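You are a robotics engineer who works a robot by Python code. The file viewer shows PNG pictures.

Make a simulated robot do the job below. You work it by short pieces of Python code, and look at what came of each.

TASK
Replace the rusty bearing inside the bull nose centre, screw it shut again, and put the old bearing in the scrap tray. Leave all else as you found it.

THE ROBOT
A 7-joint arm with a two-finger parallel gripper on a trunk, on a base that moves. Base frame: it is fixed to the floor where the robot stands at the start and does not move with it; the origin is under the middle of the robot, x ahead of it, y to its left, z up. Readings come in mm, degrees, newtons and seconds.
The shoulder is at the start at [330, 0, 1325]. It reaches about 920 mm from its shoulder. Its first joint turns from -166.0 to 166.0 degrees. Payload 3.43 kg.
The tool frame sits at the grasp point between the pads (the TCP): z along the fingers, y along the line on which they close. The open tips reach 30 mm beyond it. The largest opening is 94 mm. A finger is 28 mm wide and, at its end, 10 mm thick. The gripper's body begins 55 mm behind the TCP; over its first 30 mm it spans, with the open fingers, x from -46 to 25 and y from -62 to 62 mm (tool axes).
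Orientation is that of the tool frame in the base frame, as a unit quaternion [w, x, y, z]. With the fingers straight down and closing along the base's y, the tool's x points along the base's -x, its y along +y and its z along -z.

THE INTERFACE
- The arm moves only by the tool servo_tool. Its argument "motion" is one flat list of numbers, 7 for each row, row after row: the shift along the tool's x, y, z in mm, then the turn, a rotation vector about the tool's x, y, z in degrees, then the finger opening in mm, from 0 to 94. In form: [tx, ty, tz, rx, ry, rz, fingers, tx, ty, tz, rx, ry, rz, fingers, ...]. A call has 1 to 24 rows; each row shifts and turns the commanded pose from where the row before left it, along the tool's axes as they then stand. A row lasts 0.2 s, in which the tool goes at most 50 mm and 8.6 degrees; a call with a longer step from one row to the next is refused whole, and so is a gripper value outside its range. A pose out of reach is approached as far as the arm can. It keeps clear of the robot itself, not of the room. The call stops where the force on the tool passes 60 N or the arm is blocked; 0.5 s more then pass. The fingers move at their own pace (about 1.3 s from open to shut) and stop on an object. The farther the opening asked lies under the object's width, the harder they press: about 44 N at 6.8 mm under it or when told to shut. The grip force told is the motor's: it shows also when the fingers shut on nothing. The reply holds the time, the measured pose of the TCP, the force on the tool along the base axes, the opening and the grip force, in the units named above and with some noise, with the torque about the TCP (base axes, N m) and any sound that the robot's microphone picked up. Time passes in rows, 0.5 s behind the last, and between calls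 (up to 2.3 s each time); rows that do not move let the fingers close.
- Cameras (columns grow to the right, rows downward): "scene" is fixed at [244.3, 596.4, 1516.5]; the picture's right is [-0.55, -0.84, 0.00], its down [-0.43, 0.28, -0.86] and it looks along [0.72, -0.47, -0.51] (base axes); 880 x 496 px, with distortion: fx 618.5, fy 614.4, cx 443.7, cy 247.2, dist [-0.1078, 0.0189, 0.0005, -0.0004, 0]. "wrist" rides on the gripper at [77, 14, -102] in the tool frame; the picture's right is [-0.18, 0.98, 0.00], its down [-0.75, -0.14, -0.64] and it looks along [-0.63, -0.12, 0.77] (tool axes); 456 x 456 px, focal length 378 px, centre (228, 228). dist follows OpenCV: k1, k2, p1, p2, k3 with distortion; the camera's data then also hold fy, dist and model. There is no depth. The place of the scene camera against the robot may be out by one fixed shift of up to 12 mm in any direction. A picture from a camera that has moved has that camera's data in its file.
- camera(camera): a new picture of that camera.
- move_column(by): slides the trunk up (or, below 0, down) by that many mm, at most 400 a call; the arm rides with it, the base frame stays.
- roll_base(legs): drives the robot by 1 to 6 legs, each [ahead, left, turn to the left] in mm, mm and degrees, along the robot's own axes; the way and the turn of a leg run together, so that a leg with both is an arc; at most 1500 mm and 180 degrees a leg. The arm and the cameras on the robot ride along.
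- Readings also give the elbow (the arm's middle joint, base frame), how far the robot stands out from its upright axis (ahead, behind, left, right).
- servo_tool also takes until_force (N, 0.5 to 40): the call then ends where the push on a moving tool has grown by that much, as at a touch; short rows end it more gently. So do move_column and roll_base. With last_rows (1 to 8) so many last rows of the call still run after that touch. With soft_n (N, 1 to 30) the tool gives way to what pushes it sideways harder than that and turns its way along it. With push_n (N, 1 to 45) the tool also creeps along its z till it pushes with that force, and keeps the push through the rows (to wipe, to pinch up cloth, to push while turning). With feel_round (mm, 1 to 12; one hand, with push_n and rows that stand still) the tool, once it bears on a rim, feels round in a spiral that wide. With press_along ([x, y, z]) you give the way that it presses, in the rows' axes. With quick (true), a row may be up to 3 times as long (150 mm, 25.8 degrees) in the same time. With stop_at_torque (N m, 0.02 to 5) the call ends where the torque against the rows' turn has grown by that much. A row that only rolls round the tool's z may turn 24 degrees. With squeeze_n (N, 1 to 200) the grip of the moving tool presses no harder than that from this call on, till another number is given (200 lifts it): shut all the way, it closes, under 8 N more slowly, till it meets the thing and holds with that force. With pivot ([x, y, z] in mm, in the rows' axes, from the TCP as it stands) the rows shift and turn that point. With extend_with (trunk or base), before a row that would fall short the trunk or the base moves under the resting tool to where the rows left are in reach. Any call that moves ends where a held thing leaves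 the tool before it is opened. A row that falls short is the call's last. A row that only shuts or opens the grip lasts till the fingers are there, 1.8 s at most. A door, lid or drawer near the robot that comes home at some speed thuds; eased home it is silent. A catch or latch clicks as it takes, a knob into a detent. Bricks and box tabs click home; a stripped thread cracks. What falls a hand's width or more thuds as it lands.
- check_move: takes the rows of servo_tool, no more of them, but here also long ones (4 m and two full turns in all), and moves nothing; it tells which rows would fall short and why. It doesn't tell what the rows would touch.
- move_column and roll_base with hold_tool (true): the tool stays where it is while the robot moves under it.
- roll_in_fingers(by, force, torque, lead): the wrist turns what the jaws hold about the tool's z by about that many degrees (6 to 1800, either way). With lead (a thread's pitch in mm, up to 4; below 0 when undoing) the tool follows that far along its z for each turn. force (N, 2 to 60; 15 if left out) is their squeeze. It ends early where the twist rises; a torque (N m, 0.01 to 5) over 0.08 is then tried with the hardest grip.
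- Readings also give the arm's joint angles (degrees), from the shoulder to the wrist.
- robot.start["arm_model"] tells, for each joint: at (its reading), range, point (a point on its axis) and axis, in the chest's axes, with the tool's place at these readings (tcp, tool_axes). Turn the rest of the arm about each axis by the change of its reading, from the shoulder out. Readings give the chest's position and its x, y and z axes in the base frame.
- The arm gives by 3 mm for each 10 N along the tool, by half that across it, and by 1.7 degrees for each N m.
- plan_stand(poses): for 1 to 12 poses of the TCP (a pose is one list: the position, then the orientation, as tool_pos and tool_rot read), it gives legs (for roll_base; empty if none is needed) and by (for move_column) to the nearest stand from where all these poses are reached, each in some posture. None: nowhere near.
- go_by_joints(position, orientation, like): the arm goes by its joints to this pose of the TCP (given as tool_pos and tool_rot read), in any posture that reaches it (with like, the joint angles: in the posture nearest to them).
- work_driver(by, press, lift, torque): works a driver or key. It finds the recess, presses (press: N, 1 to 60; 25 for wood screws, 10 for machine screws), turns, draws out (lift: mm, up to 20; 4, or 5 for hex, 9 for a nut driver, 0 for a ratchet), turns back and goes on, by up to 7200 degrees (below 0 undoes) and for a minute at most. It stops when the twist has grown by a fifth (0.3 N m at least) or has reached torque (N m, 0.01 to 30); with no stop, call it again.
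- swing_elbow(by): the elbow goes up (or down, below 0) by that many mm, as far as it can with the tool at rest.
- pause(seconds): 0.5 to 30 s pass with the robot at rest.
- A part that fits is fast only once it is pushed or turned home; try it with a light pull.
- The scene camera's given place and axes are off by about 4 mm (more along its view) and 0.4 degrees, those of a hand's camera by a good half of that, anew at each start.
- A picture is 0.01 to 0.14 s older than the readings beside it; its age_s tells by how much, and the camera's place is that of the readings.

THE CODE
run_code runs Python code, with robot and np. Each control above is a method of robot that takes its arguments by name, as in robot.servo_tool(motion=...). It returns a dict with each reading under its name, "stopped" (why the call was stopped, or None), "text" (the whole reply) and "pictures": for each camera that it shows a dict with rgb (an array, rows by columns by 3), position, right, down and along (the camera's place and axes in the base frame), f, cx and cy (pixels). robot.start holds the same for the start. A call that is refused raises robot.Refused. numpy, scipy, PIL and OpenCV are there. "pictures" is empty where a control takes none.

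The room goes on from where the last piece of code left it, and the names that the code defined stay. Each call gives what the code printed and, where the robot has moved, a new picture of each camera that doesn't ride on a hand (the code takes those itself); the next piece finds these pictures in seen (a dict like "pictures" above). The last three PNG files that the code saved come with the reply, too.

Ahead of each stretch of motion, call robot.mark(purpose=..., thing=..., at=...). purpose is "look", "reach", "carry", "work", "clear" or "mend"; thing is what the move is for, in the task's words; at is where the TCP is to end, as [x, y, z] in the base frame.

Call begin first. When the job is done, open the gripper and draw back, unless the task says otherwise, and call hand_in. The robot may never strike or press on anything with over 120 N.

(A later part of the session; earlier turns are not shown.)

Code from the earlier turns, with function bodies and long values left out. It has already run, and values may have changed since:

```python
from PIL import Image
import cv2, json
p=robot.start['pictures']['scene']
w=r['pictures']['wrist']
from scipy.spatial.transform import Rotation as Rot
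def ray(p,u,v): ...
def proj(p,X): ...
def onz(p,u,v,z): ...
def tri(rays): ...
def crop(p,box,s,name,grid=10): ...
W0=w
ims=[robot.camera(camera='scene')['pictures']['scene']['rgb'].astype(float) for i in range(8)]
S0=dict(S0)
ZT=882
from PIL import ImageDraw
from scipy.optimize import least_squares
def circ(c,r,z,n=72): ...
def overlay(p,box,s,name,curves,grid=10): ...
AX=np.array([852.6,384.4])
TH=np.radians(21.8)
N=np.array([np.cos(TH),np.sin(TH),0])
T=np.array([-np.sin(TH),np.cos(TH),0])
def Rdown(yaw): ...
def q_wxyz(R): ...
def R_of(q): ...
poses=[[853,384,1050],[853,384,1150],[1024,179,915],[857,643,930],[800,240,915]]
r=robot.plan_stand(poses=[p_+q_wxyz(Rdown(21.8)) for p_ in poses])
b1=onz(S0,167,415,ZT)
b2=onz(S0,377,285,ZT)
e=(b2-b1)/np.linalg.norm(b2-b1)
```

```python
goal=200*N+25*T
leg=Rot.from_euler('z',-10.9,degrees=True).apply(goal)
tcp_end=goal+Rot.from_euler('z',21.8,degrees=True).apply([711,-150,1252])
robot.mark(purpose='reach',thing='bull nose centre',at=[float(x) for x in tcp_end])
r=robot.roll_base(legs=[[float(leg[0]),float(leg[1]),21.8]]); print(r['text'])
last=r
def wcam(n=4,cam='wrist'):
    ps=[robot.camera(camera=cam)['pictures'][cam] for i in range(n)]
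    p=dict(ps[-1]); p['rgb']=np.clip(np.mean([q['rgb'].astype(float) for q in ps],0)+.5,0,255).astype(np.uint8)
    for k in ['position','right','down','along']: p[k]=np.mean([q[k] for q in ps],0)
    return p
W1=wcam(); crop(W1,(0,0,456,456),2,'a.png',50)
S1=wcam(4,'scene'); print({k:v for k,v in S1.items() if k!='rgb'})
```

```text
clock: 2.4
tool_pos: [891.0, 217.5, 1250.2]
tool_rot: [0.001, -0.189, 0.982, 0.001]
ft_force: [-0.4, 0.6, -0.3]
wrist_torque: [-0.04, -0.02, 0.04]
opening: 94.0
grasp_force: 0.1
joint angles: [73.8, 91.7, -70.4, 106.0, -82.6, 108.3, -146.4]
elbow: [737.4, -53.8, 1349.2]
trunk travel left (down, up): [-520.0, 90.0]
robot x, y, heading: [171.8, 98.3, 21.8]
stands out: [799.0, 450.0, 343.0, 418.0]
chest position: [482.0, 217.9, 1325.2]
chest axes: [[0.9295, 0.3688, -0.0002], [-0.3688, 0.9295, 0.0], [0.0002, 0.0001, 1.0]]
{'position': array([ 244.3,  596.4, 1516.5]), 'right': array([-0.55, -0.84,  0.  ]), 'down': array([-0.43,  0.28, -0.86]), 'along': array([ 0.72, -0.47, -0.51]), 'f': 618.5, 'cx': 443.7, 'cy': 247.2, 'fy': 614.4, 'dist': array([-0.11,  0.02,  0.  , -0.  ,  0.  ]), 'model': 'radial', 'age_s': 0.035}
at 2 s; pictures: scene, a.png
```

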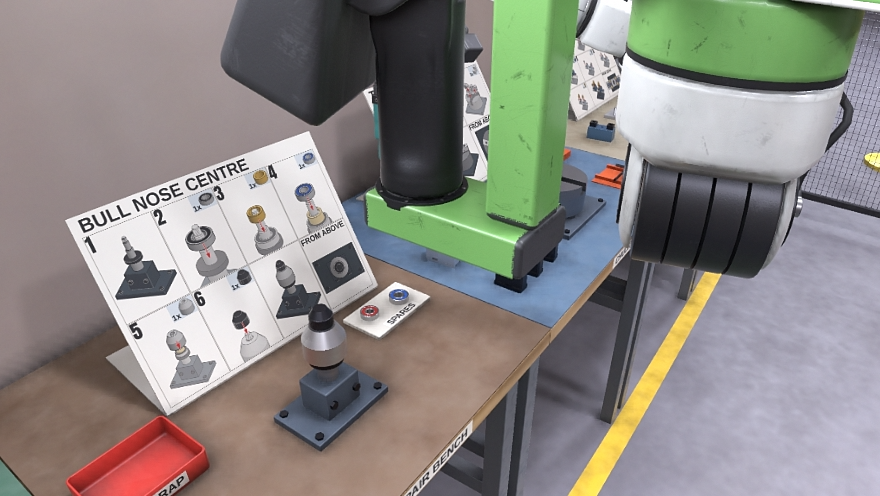

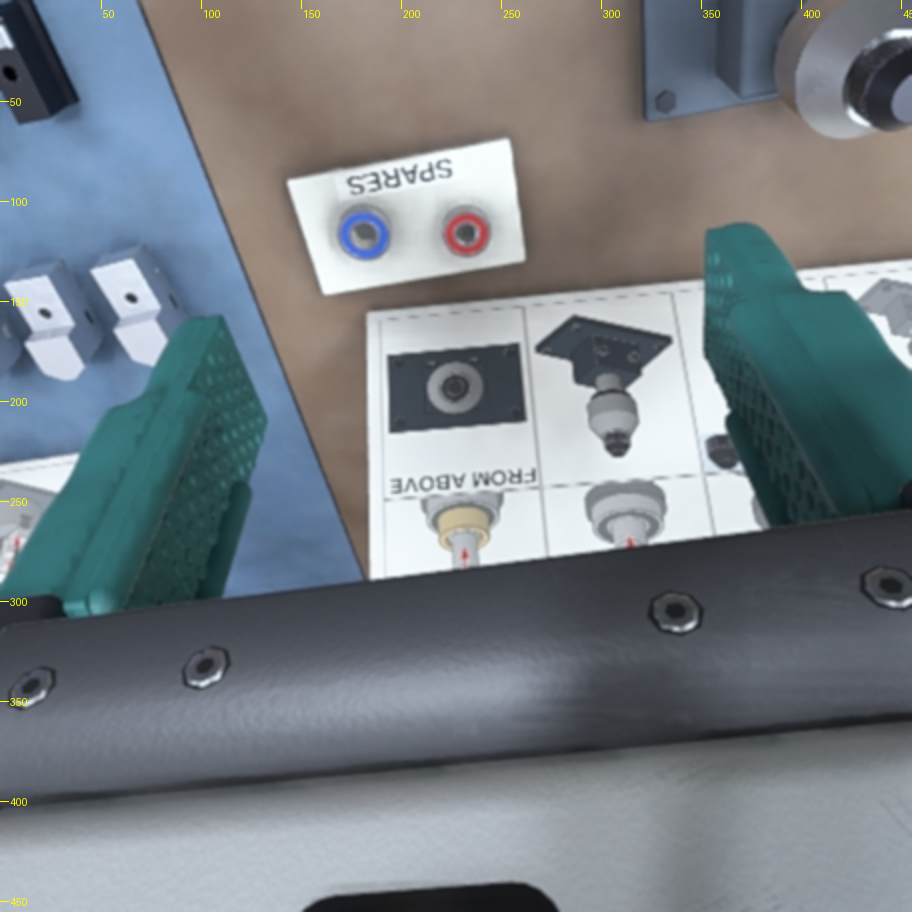

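```python
crop(W1,(130,55,280,165),7,'a.png'); crop(W1,(306,0,456,90),7,'b.png')
for n,a,b in [('blue',(398.4,294.2),(182,117.5)),('red',(369,310.6),(233,116.5)),('sp1',(342.5,319.5),(262.5,130)),('sp2',(379,336.7),(254.5,69)),('sp3',(429.7,296),(143,90)),('sp4',(394.7,281.5),(162,147)),('pl3',(387.5,386),(323,61)),('bolt',(377.3,385),(333,50.5)),('bd',(377,285),(183,156))]:
    print(n,tri([ray(S0,*a),ray(W1,*b)]))
def pose(r=None):
    r=r or last
    return np.array(r['tool_pos'],float),R_of(r['tool_rot'])
def rows_from(P,Rs,G,p0,R0):
    out=[]
    for p,R,g in zip(P,Rs,G):
        out+= list(R0.inv().apply(p-p0))+list((R0.inv()*R).as_rotvec(degrees=True))+[g]
        p0,R0=p,R
    return [float(x) for x in out]
def plan(wps,R1=None,g=None,g0=None,step=35,blend=25,start=None,hold=0,nmin=2):
    p0,R0=start or pose()
    R1=R1 or R0
    pts=[p0]+[np.array(w,float) for w in wps]
    dense=[pts[0]]
    for i in range(1,len(pts)-1):
        a,b,c=pts[i-1],pts[i],pts[i+1]
        l1,l2=np.linalg.norm(b-a),np.linalg.norm(c-b); k=min(blend,l1/2,l2/2)
        s,e=b+(a-b)/l1*k,b+(c-b)/l2*k
        for t in np.linspace(0,1,12): dense.append((1-t)**2*s+2*t*(1-t)*b+t*t*e)
    dense.append(pts[-1]); dense=np.array(dense)
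    L=np.r_[0,np.cumsum(np.linalg.norm(np.diff(dense,axis=0),axis=1))]
    rv=(R0.inv()*R1).as_rotvec(degrees=True)
    n=int(max(nmin,np.ceil(L[-1]/step)+2,np.ceil(np.linalg.norm(rv)/8)+2))
    v=np.minimum(1,np.minimum(np.arange(1,n+1),np.arange(n,0,-1))/3.); s=np.cumsum(v)/v.sum()
    P=[np.array([np.interp(x*L[-1],L,dense[:,k]) for k in range(3)]) for x in s]
    Rs=[R0*Rot.from_rotvec(rv*x,degrees=True) for x in s]
    G=[g]*n
    P+= [P[-1]]*hold; Rs+=[Rs[-1]]*hold; G+=[g]*hold
    return rows_from(P,Rs,G,p0,R0)
def brief(r):
    p,R=pose(r); z=R.apply([0,0,1]); y=R.apply([0,1,0])
    print('t',r['clock'],'pos',p,'yaw %.1f'%np.degrees(np.arctan2(-y[0],y[1])),'tilt',np.degrees(z[:2]),'F',r['ft_force'],'M',r['wrist_torque'],'open',r['opening'],'grip',r['grasp_force'],'stop',r['stopped'])
    print('   J',r['joint angles'],[l for l in r['text'].split('\n') if l.split(':')[0] not in ('clock','tool_pos','tool_rot','ft_force','wrist_torque','opening','grasp_force','joint angles','elbow','trunk travel left (down, up)','robot x, y, heading','stands out','chest position','chest axes')])
def servo(m,**k):
    global last
    last=robot.servo_tool(motion=m,**k); brief(last); return last
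RD=Rdown(21.8)
for tgt in [[853,384,1050],[1024,179,915],[857,643,930],[830,230,915],[760,500,915]]:
    print(tgt,robot.check_move(motion=plan([[853,384,1130],[tgt[0]+.1,tgt[1],1130],tgt],RD,60,step=48))['text'])
```

```text
blue (array([1016.03,  184.94,  904.05]), [np.float64(1.2362526420884787), np.float64(1.2362526420885869)])
red (array([1004.02,  247.53,  901.64]), [np.float64(0.7649474580396871), np.float64(0.7649474580396096)])
sp1 (array([1019.07,  290.01,  891.12]), [np.float64(0.9132797536923776), np.float64(0.9132797536922156)])
sp2 (array([945.81, 261.22, 891.64]), [np.float64(1.3694521905018537), np.float64(1.3694521905020438)])
sp3 (array([995.71, 134.06, 892.35]), [np.float64(0.9640183076926591), np.float64(0.9640183076925474)])
sp4 (array([1067.64,  163.19,  893.32]), [np.float64(0.8030290384905795), np.float64(0.8030290384908072)])
pl3 (array([896.69, 314.02, 872.81]), [np.float64(40.03425607482289), np.float64(40.03425607482284)])
bolt (array([889.7 , 325.48, 880.07]), [np.float64(30.67267074935415), np.float64(30.672670749353852)])
bd (array([1078.02,  193.01,  890.55]), [np.float64(0.03347182975807406), np.float64(0.03347182975811862)])
[853, 384, 1050] every row is in reach
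[1024, 179, 915] every row is in reach
[857, 643, 930] every row is in reach
[830, 230, 915] every row is in reach
[760, 500, 915] every row is in reach
at 2 s; pictures: scene, a.png, b.png
```

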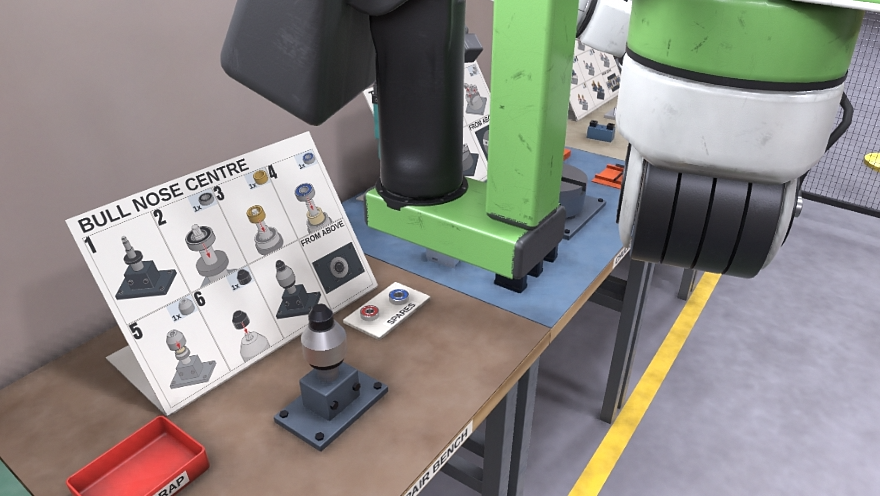

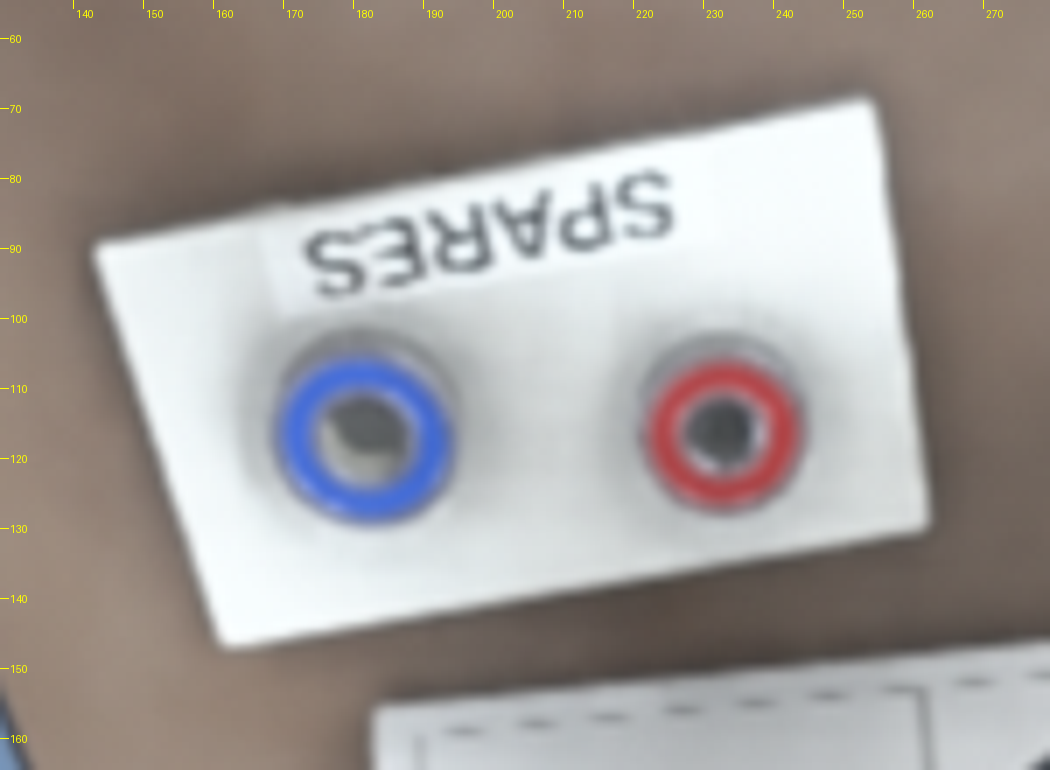

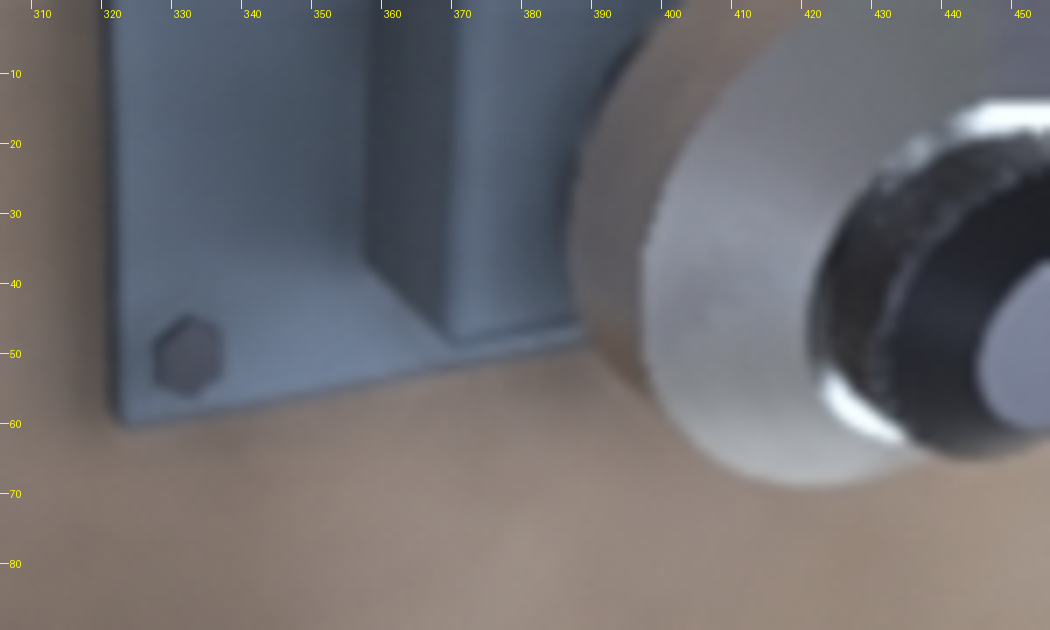

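```python
X,e=tri([ray(S0,319,307.3),ray(W1,457,48.5)]); print(X,e)
robot.mark(purpose='reach',thing='cap nut of the bull nose centre',at=[float(X[0]),float(X[1]),1064.])
servo(plan([[X[0],X[1]-15,1160],[X[0],X[1],1120]],RD,60,hold=1))
W2=wcam(); crop(W2,(0,0,456,456),2,'a.png',50)
S2=wcam(4,'scene'); crop(S2,(240,190,400,390),6,'b.png')
```

```text
[ 856.67  384.11 1054.28] [np.float64(0.9755161876621319), np.float64(0.9755161876620236)]
t 5.0 pos [ 855.9  383.7 1120.7] yaw 21.7 tilt [0.09 0.13] F [-0.4, 0.0, 0.2] M [0.01, -0.01, -0.02] open 60.2 grip 0.0 stop None
   J [52.9, 89.9, -89.6, 109.8, -90.0, 90.4, -123.1] ["joints allow a turn about the tool's z of: [290.0, -40.0]"]
at 5 s; pictures: scene, a.png, b.png
```

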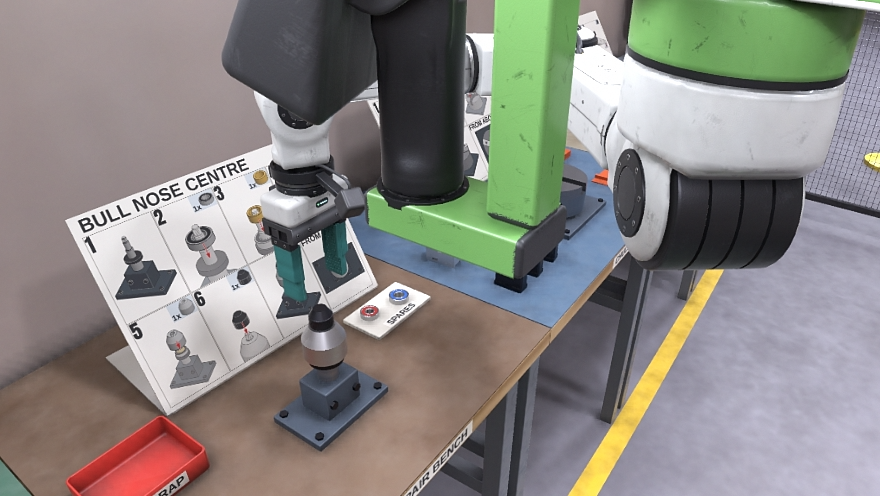

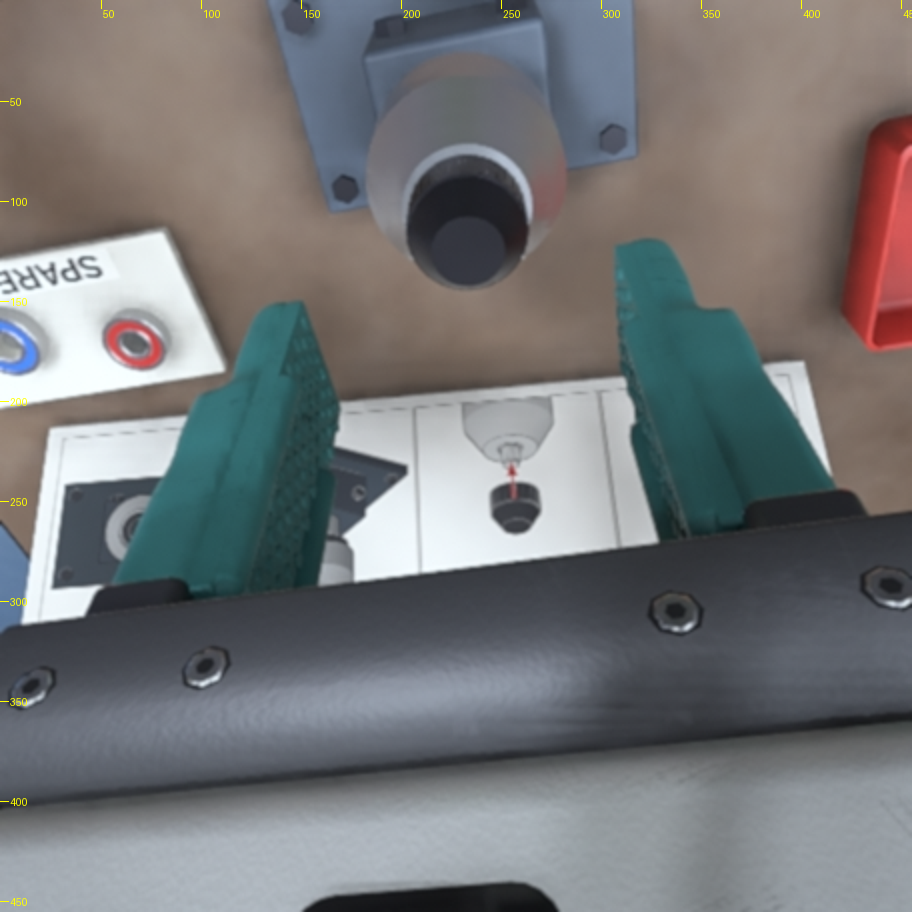

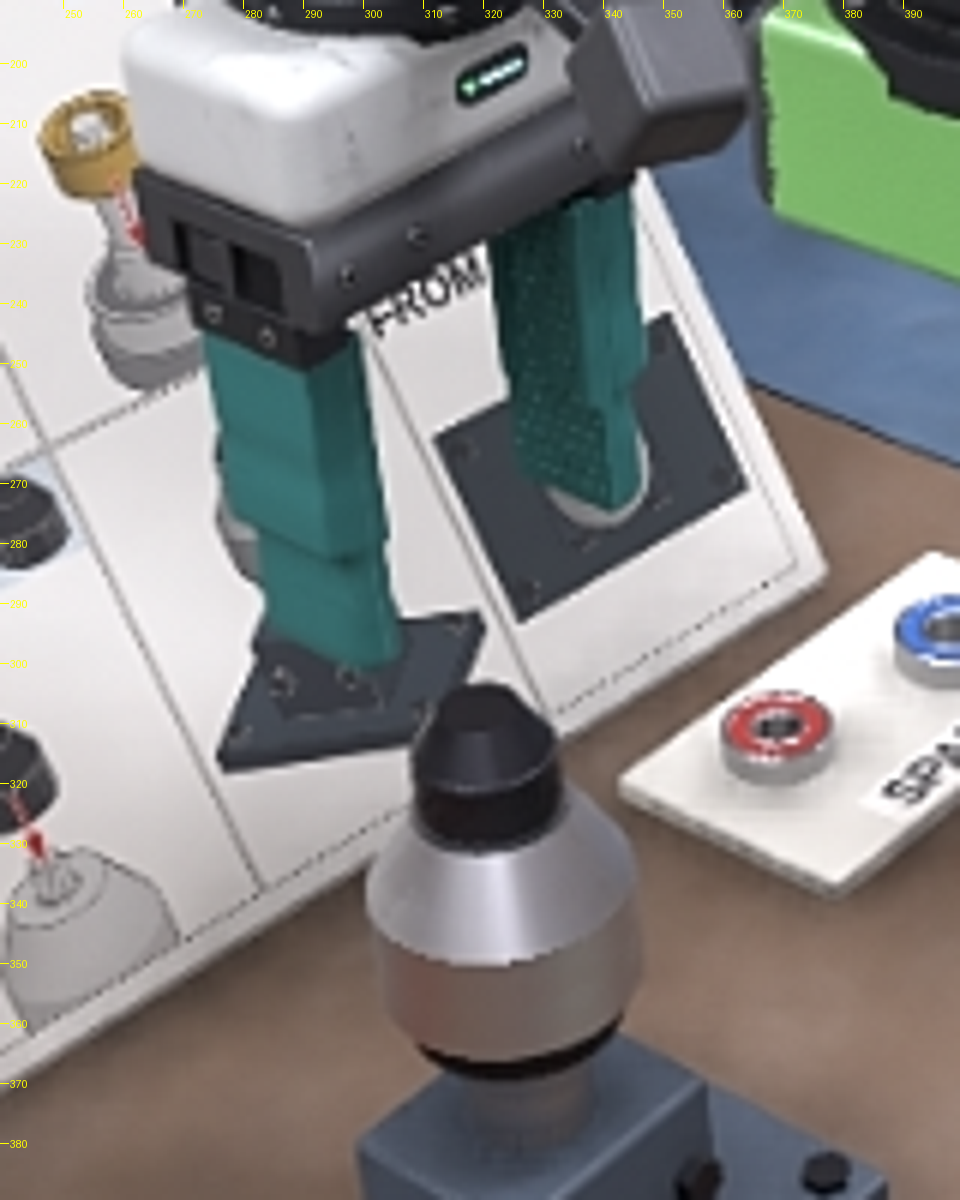

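```python
crop(W2,(150,10,330,160),7,'a.png'); crop(W2,(90,130,190,260),9,'b.png'); crop(W2,(290,105,390,235),9,'c.png')
p_,R_=pose()
print(R_.inv().apply(W2['position']-p_),[R_.inv().apply(W2[k]).round(4).tolist() for k in ['right','down','along']])
```

```text
[  75.61   15.89 -102.85] [[-0.1861, 0.9825, 0.0033], [-0.7549, -0.1408, -0.6406], [-0.6288, -0.1217, 0.768]]
at 5 s; pictures: a.png, b.png, c.png
```

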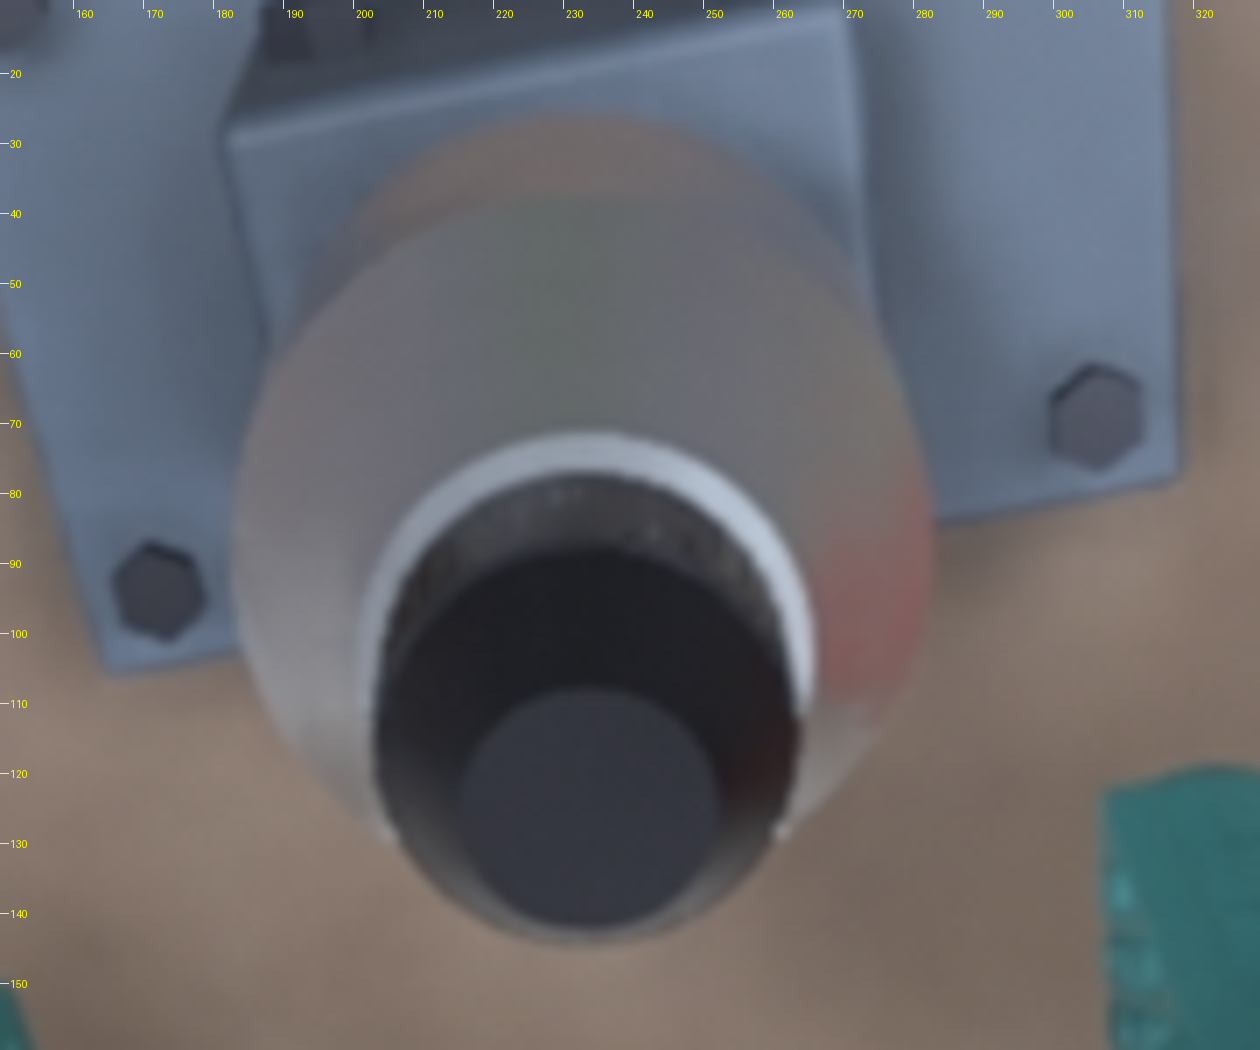

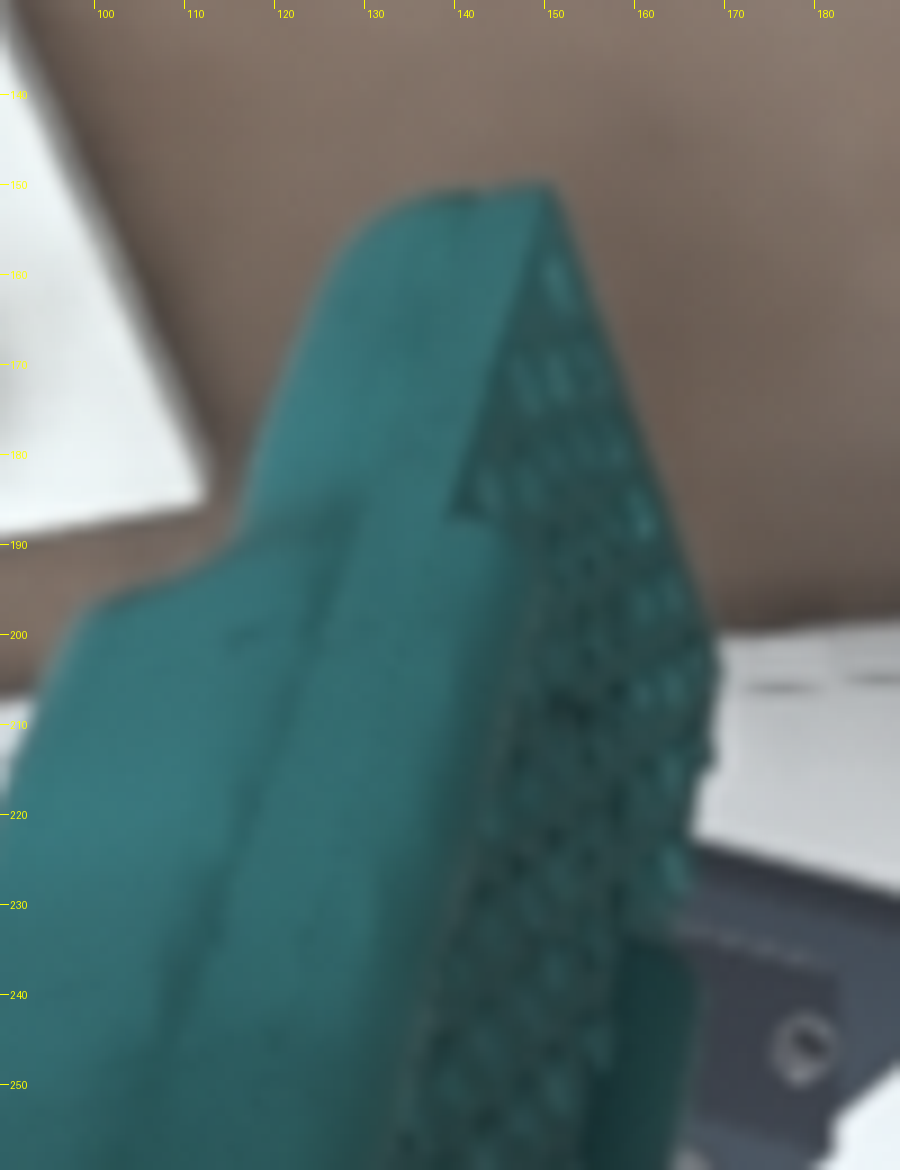

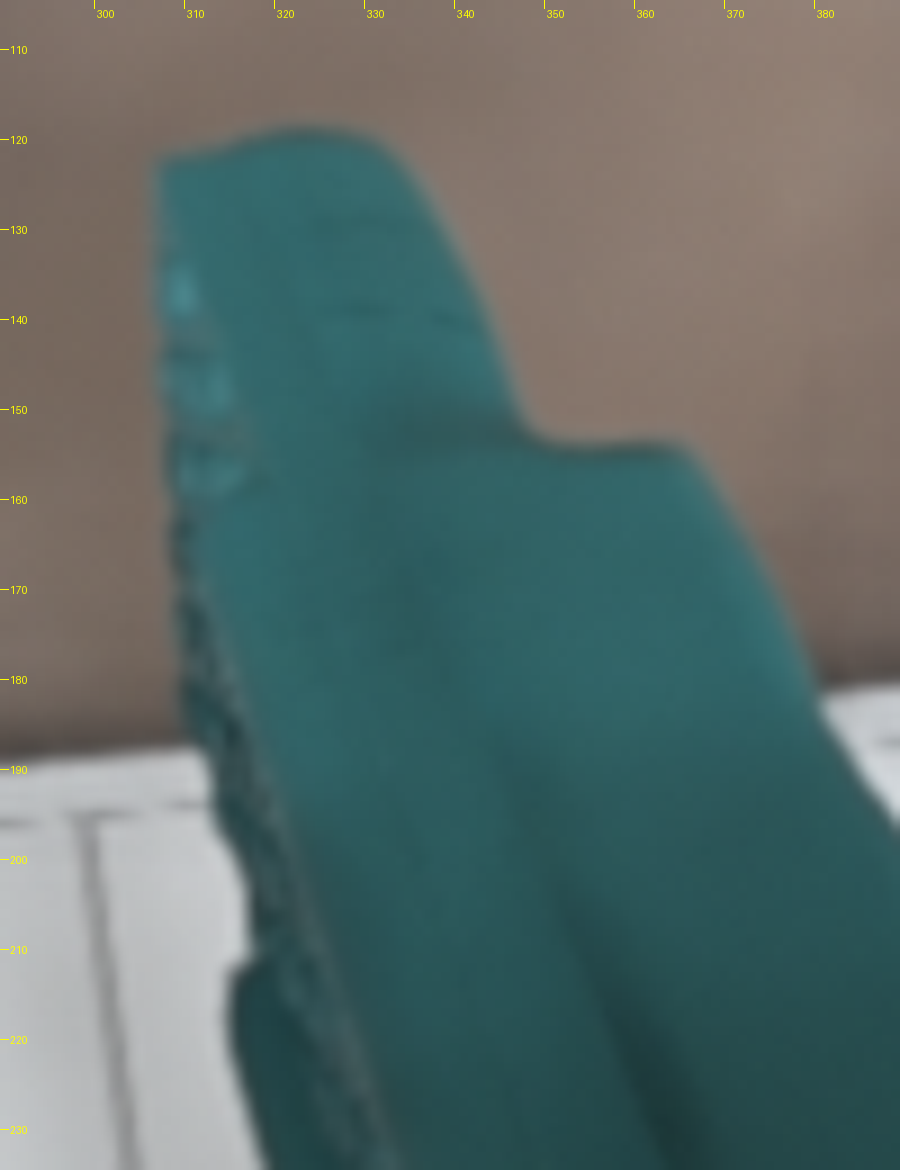

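```python
for i in range(6):
    r=robot.camera(camera='wrist'); q=r['pictures']['wrist']; print(q['position'],q['along'].round(4).tolist(),[k for k in r.keys()])
print(W2['position'],last['tool_pos'],last['tool_rot'])
print(R_of([0.001,-0.189,0.982,0.001]).inv().apply(W1['position']-np.array([891.0,217.5,1250.2])))
crop(W1,(70,140,160,230),9,'a.png'); crop(W1,(330,95,420,185),9,'b.png'); crop(W2,(0,100,130,230),8,'c.png')
```

```text
[ 779.6  370.3 1223.4] [0.6305, 0.121, -0.7667] ['stopped', 'text', 'taken', 'pictures']
[ 779.6  370.3 1223.4] [0.6305, 0.121, -0.7667] ['stopped', 'text', 'taken', 'pictures']
[ 779.6  370.3 1223.4] [0.6305, 0.121, -0.7667] ['stopped', 'text', 'taken', 'pictures']
[ 779.6  370.3 1223.4] [0.6305, 0.121, -0.7667] ['stopped', 'text', 'taken', 'pictures']
[ 779.6  370.3 1223.4] [0.6305, 0.121, -0.7667] ['stopped', 'text', 'taken', 'pictures']
[ 779.6  370.3 1223.4] [0.6305, 0.121, -0.7667] ['stopped', 'text', 'taken', 'pictures']
[ 779.6  370.3 1223.4] [855.9, 383.7, 1120.7] [0.001, -0.188, 0.982, 0.001]
[  76.12   16.58 -102.65]
at 5 s; pictures: a.png, b.png, c.png
```

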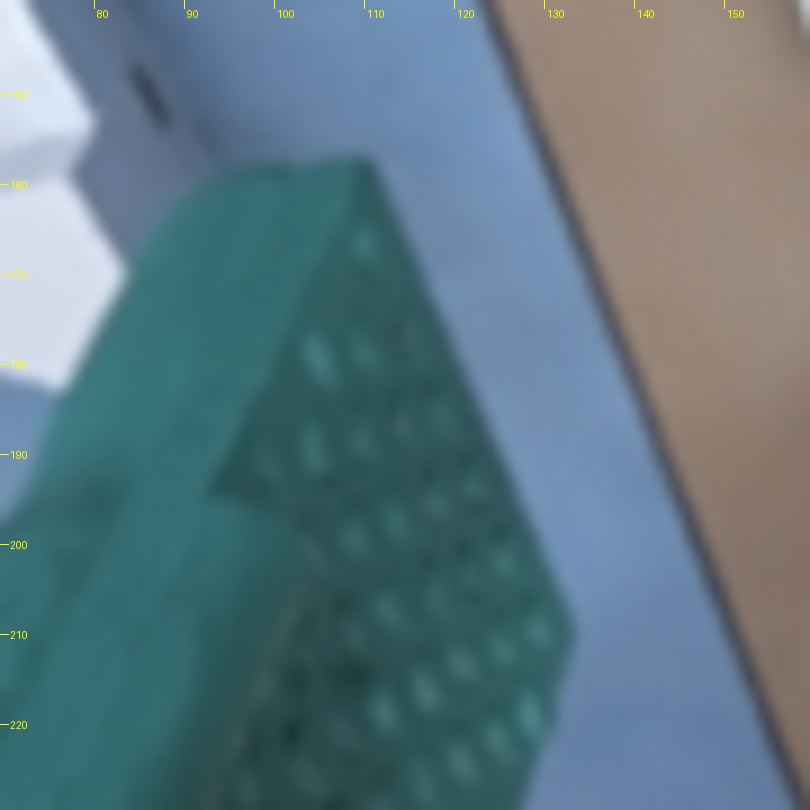

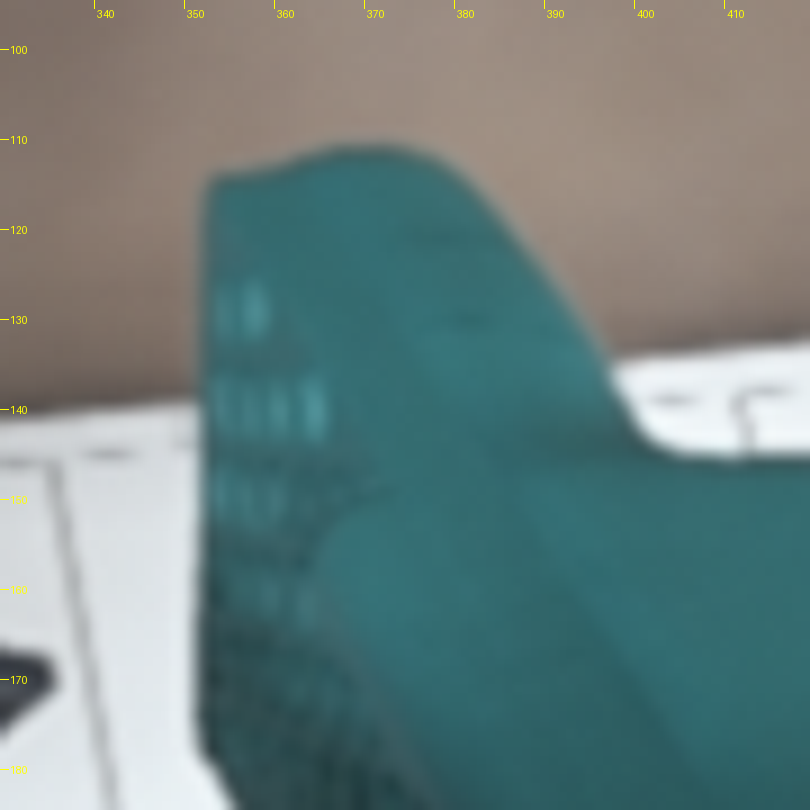

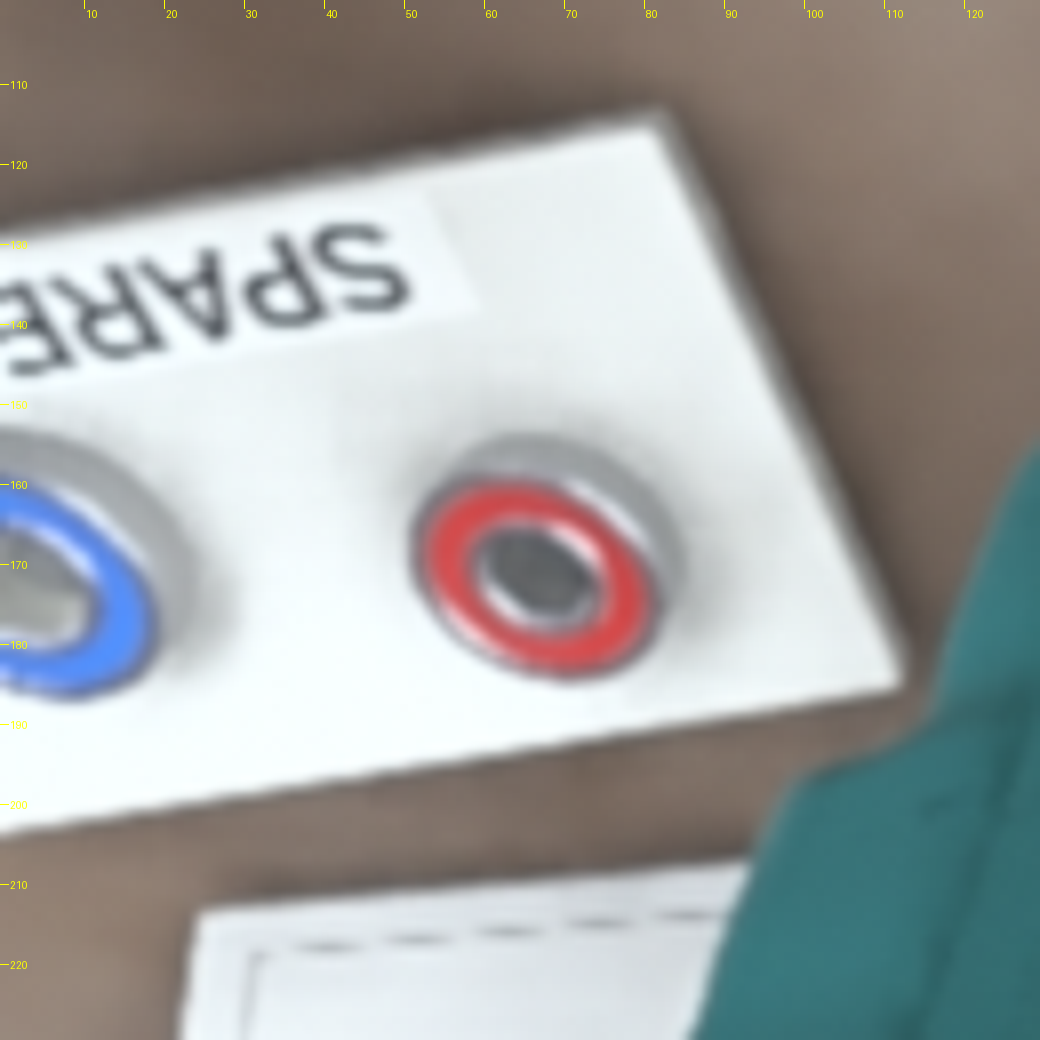

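```python
for i in range(3):
    r=robot.pause(seconds=0.5); q=robot.camera(camera='wrist')['pictures']['wrist']
    print(r['tool_pos'],r['tool_rot'],r['joint angles'],r['chest position'],r['robot x, y, heading'],r['ft_force'],r['opening'],q['position'],q['along'].round(4).tolist())
last=r
```

```text
[856.0, 383.6, 1120.8] [0.001, -0.188, 0.982, 0.001] [52.9, 89.9, -89.6, 109.8, -90.0, 90.4, -123.1] [481.1, 216.6, 1323.5] [171.5, 98.0, 21.8] [0.8, 0.0, 0.4] 60.2 [ 779.7  370.1 1223.5] [0.6306, 0.1208, -0.7666]
[856.0, 383.6, 1120.8] [0.001, -0.188, 0.982, 0.001] [52.9, 89.9, -89.6, 109.8, -90.0, 90.4, -123.1] [481.1, 216.6, 1323.5] [171.5, 98.0, 21.8] [-0.5, -1.3, 0.8] 60.2 [ 779.7  370.1 1223.5] [0.6306, 0.1209, -0.7666]
[856.0, 383.6, 1120.8] [0.001, -0.188, 0.982, 0.001] [52.9, 89.9, -89.6, 109.8, -90.0, 90.4, -123.1] [481.1, 216.6, 1323.5] [171.5, 98.0, 21.8] [-0.3, 0.5, 0.8] 60.2 [ 779.7  370.1 1223.4] [0.6306, 0.1209, -0.7666]
at 7 s; pictures: scene
```

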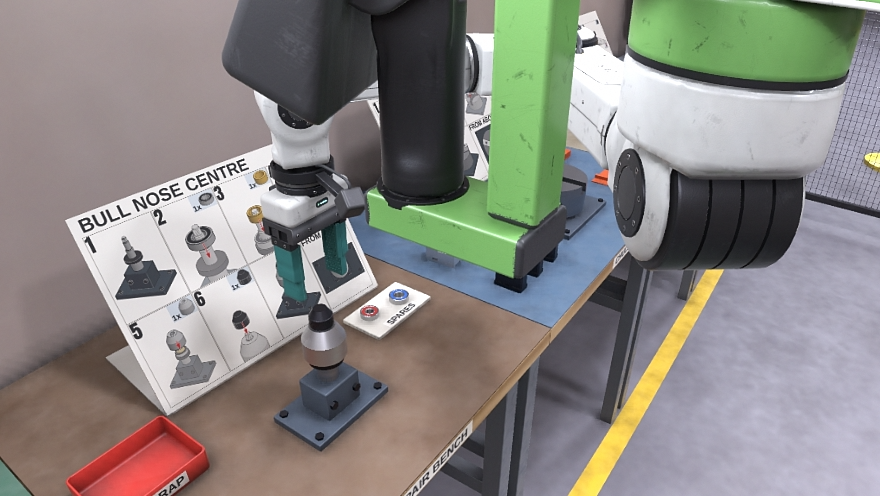

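```python
az=np.radians(10.6); el=np.radians(39.95)
c_al=np.array([-np.sin(el)*np.cos(az),-np.sin(el)*np.sin(az),np.cos(el)]); c_r=np.array([-np.sin(az),np.cos(az),0]); c_d=np.cross(c_al,c_r)
CAM0=dict(position=np.array([77,14.4,-102.]),right=c_r,down=c_d,along=c_al,f=377.7,cx=227.5,cy=227.5)
def adj(c,x):
    c=dict(c); R=Rot.from_rotvec(x[3:6],degrees=True); c['position']=c['position']+x[:3]
    for k in ['right','down','along']: c[k]=R.apply(c[k])
    return c
def mount(c,p,R):
    c=dict(c); c['position']=p+R.apply(c['position'])
    for k in ['right','down','along']: c[k]=R.apply(c[k])
    return c
def toolR(W): return Rot.from_matrix(np.stack([W['right'],W['down'],W['along']],1)@np.stack([c_r,c_d,c_al],1).T)
fing=[((1,-1,60.2),(150.7,149.6)),((-1,-1,60.2),(169.6,201)),((1,1,60.2),(306.3,122)),((1,-1,94),(110.5,156.8)),((-1,-1,94),(133.8,209)),((1,1,94),(352,114)),((-1,1,94),(351,177.5))]
for (sx,sy,o),uv in fing: print(uv,proj(CAM0,[sx*14,sy*o/2,30])[0],onz(CAM0,*uv,30))
views={'W1':(np.array([891.0,217.5,1250.2]),toolR(W1)),'W2':(np.array([855.9,383.7,1120.7]),toolR(W2))}
obs={'red':{'S':(369,310.6),'W1':(232.8,116.6),'W2':(66.5,171.6)},
'blue':{'S':(398.4,294.0),'W1':(181.6,117.3),'W2':(1.3,172.3)},
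'sp1':{'S':(342.3,319.5),'W1':(262.5,130),'W2':(112.6,185.3)},
'sp2':{'S':(379,336.9),'W1':(254.3,68.3),'W2':(81,115)},
'sp3':{'S':(430,296),'W1':(142.8,89.7)},'sp4':{'S':(394.7,281.3),'W1':(161.3,147.3)},
'bolt3':{'S':(377.3,384.3),'W2':(148,9)},
'bolt1':{'S':(283.4,412.8),'W2':(306.3,70)},
'bolt4':{'W1':(332.8,50.7),'W2':(172.3,95)},
'pl4':{'W1':(322.7,61),'W2':(164.5,106.2)},
'pl1':{'S':(273.5,417.3),'W2':(318,78)},
'blk2':{'S':(325.3,394.8),'W2':(270.5,12)},'blk3':{'S':(357,369.7),'W2':(181.3,28.5)},
'top':{'S':(319,307.3),'W1':(457,48.5),'W2':(233.7,125.3)}}
names=list(obs)
X0=np.array([tri([ray({'S':S0,'W1':W1,'W2':W2}[k],*uv) for k,uv in obs[n].items()])[0] for n in names])
def res(x):
    C=adj(CAM0,x[:6]); S=adj(S0,x[6:12]); w,dz,dy=x[12:15]
    out=[x[:3]/1.5,x[3:6]/.25,x[6:9]/7,x[9:12]/.4,[(w-14)/1,dz/.7,dy/.5],x[15:18]/1.0]
    cams={'S':S,'W1':mount(C,views['W1'][0]+x[15:18],views['W1'][1]),'W2':mount(C,*views['W2'])}
    for (sx,sy,o),uv in fing: out.append((proj(C,[sx*w,sy*(o/2+dy),30+dz])[0]-uv)/.6)
    P=x[18:].reshape(-1,3)
    for n,X in zip(names,P):
        for k,uv in obs[n].items(): out.append((proj(cams[k],X)[0]-uv)/.6)
    return np.concatenate(out)
x0=np.r_[np.zeros(12),14,0,0,0,0,0,X0.ravel()]
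sol=least_squares(res,x0,loss='soft_l1'); x=sol.x
sd=np.sqrt(np.diag(np.linalg.inv(sol.jac.T@sol.jac)))
print(x[:18],sd[:18],np.sqrt(np.mean(sol.fun**2)))
for n,X,s in zip(names,x[18:].reshape(-1,3),sd[18:].reshape(-1,3)): print(n,X,s)
CAM=adj(CAM0,x[:6]); SC=adj(S0,x[6:12]); PTS=dict(zip(names,x[18:].reshape(-1,3)))
```

```text
(150.7, 149.6) [144.44 147.39] [ 12.64 -28.02  30.  ]
(169.6, 201) [165.27 204.65] [-12.46 -27.71  30.  ]
(306.3, 122) [300.87 120.24] [12.94 32.03 30.  ]
(110.5, 156.8) [103.23 154.54] [ 12.53 -44.58  30.  ]
(133.8, 209) [128.2  210.35] [-13.74 -44.33  30.  ]
(352, 114) [347.7  112.11] [12.98 48.55 30.  ]
(351, 177.5) [346.55 176.78] [-14.69  48.8   30.  ]
[ 1.02 -1.97 -1.33 -0.02  0.11  0.   -1.37  6.72 -2.55 -0.02 -0.1  -0.39
 13.4   0.2   0.12 -0.38  0.1   0.04] [0.81 0.55 1.22 0.18 0.21 0.16 5.52 4.03 4.67 0.27 0.26 0.24 0.22 0.71
 0.32 0.78 0.89 0.92] 0.6463942159802802
red [1006.91  245.08  895.4 ] [1.96 1.3  2.69]
blue [1018.87  181.47  897.71] [2.02 1.56 2.65]
sp1 [1021.92  288.43  885.34] [2.1  1.2  2.82]
sp2 [947.54 259.37 885.28] [1.66 1.19 2.69]
sp3 [998.24 129.88 885.46] [2.23 1.78 3.33]
sp4 [1072.6   158.74  885.96] [2.77 1.77 3.49]
bolt3 [847.08 316.65 890.26] [1.24 0.94 3.1 ]
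bolt1 [867.6  452.15 889.91] [1.39 0.98 3.19]
bolt4 [909.35 341.91 893.25] [1.58 0.88 3.29]
pl4 [923.   335.65 888.62] [1.64 0.92 3.27]
pl1 [873.68 465.85 883.69] [1.45 1.07 3.26]
blk2 [823.95 404.59 934.92] [1.01 0.68 2.82]
blk3 [845.63 346.6  934.32] [1.13 0.7  2.88]
top [ 857.19  384.74 1049.5 ] [1.07 0.41 2.18]
at 7 s; pictures: none, as the robot has not moved
```

```python
S2=wcam(8,'scene')
def withpic(c,p): c=dict(c); c['rgb']=p['rgb']; return c
def tips(p,R,o,w=13.4): return [p+R.apply([[w,s*o/2,10],[w,s*o/2,30],[-w,s*o/2,30],[-w,s*o/2,10]]) for s in (-1,1)]
overlay(withpic(SC,S2),(270,245,360,315),13,'a.png',tips(*views['W2'],60.2))
crop(S2,(270,245,360,315),13,'b.png')
C2=withpic(mount(CAM,*views['W2']),W2)
AX=PTS['top'][:2]; zt=PTS['top'][2]
overlay(C2,(150,10,330,160),7,'c.png',[circ(AX,r,zt+z) for r,z in [(8.7,0),(15,-10),(15,-24),(17,-24),(29.5,-45),(29.5,-72)]])
```

```text
at 7 s; pictures: a.png, b.png, c.png
```

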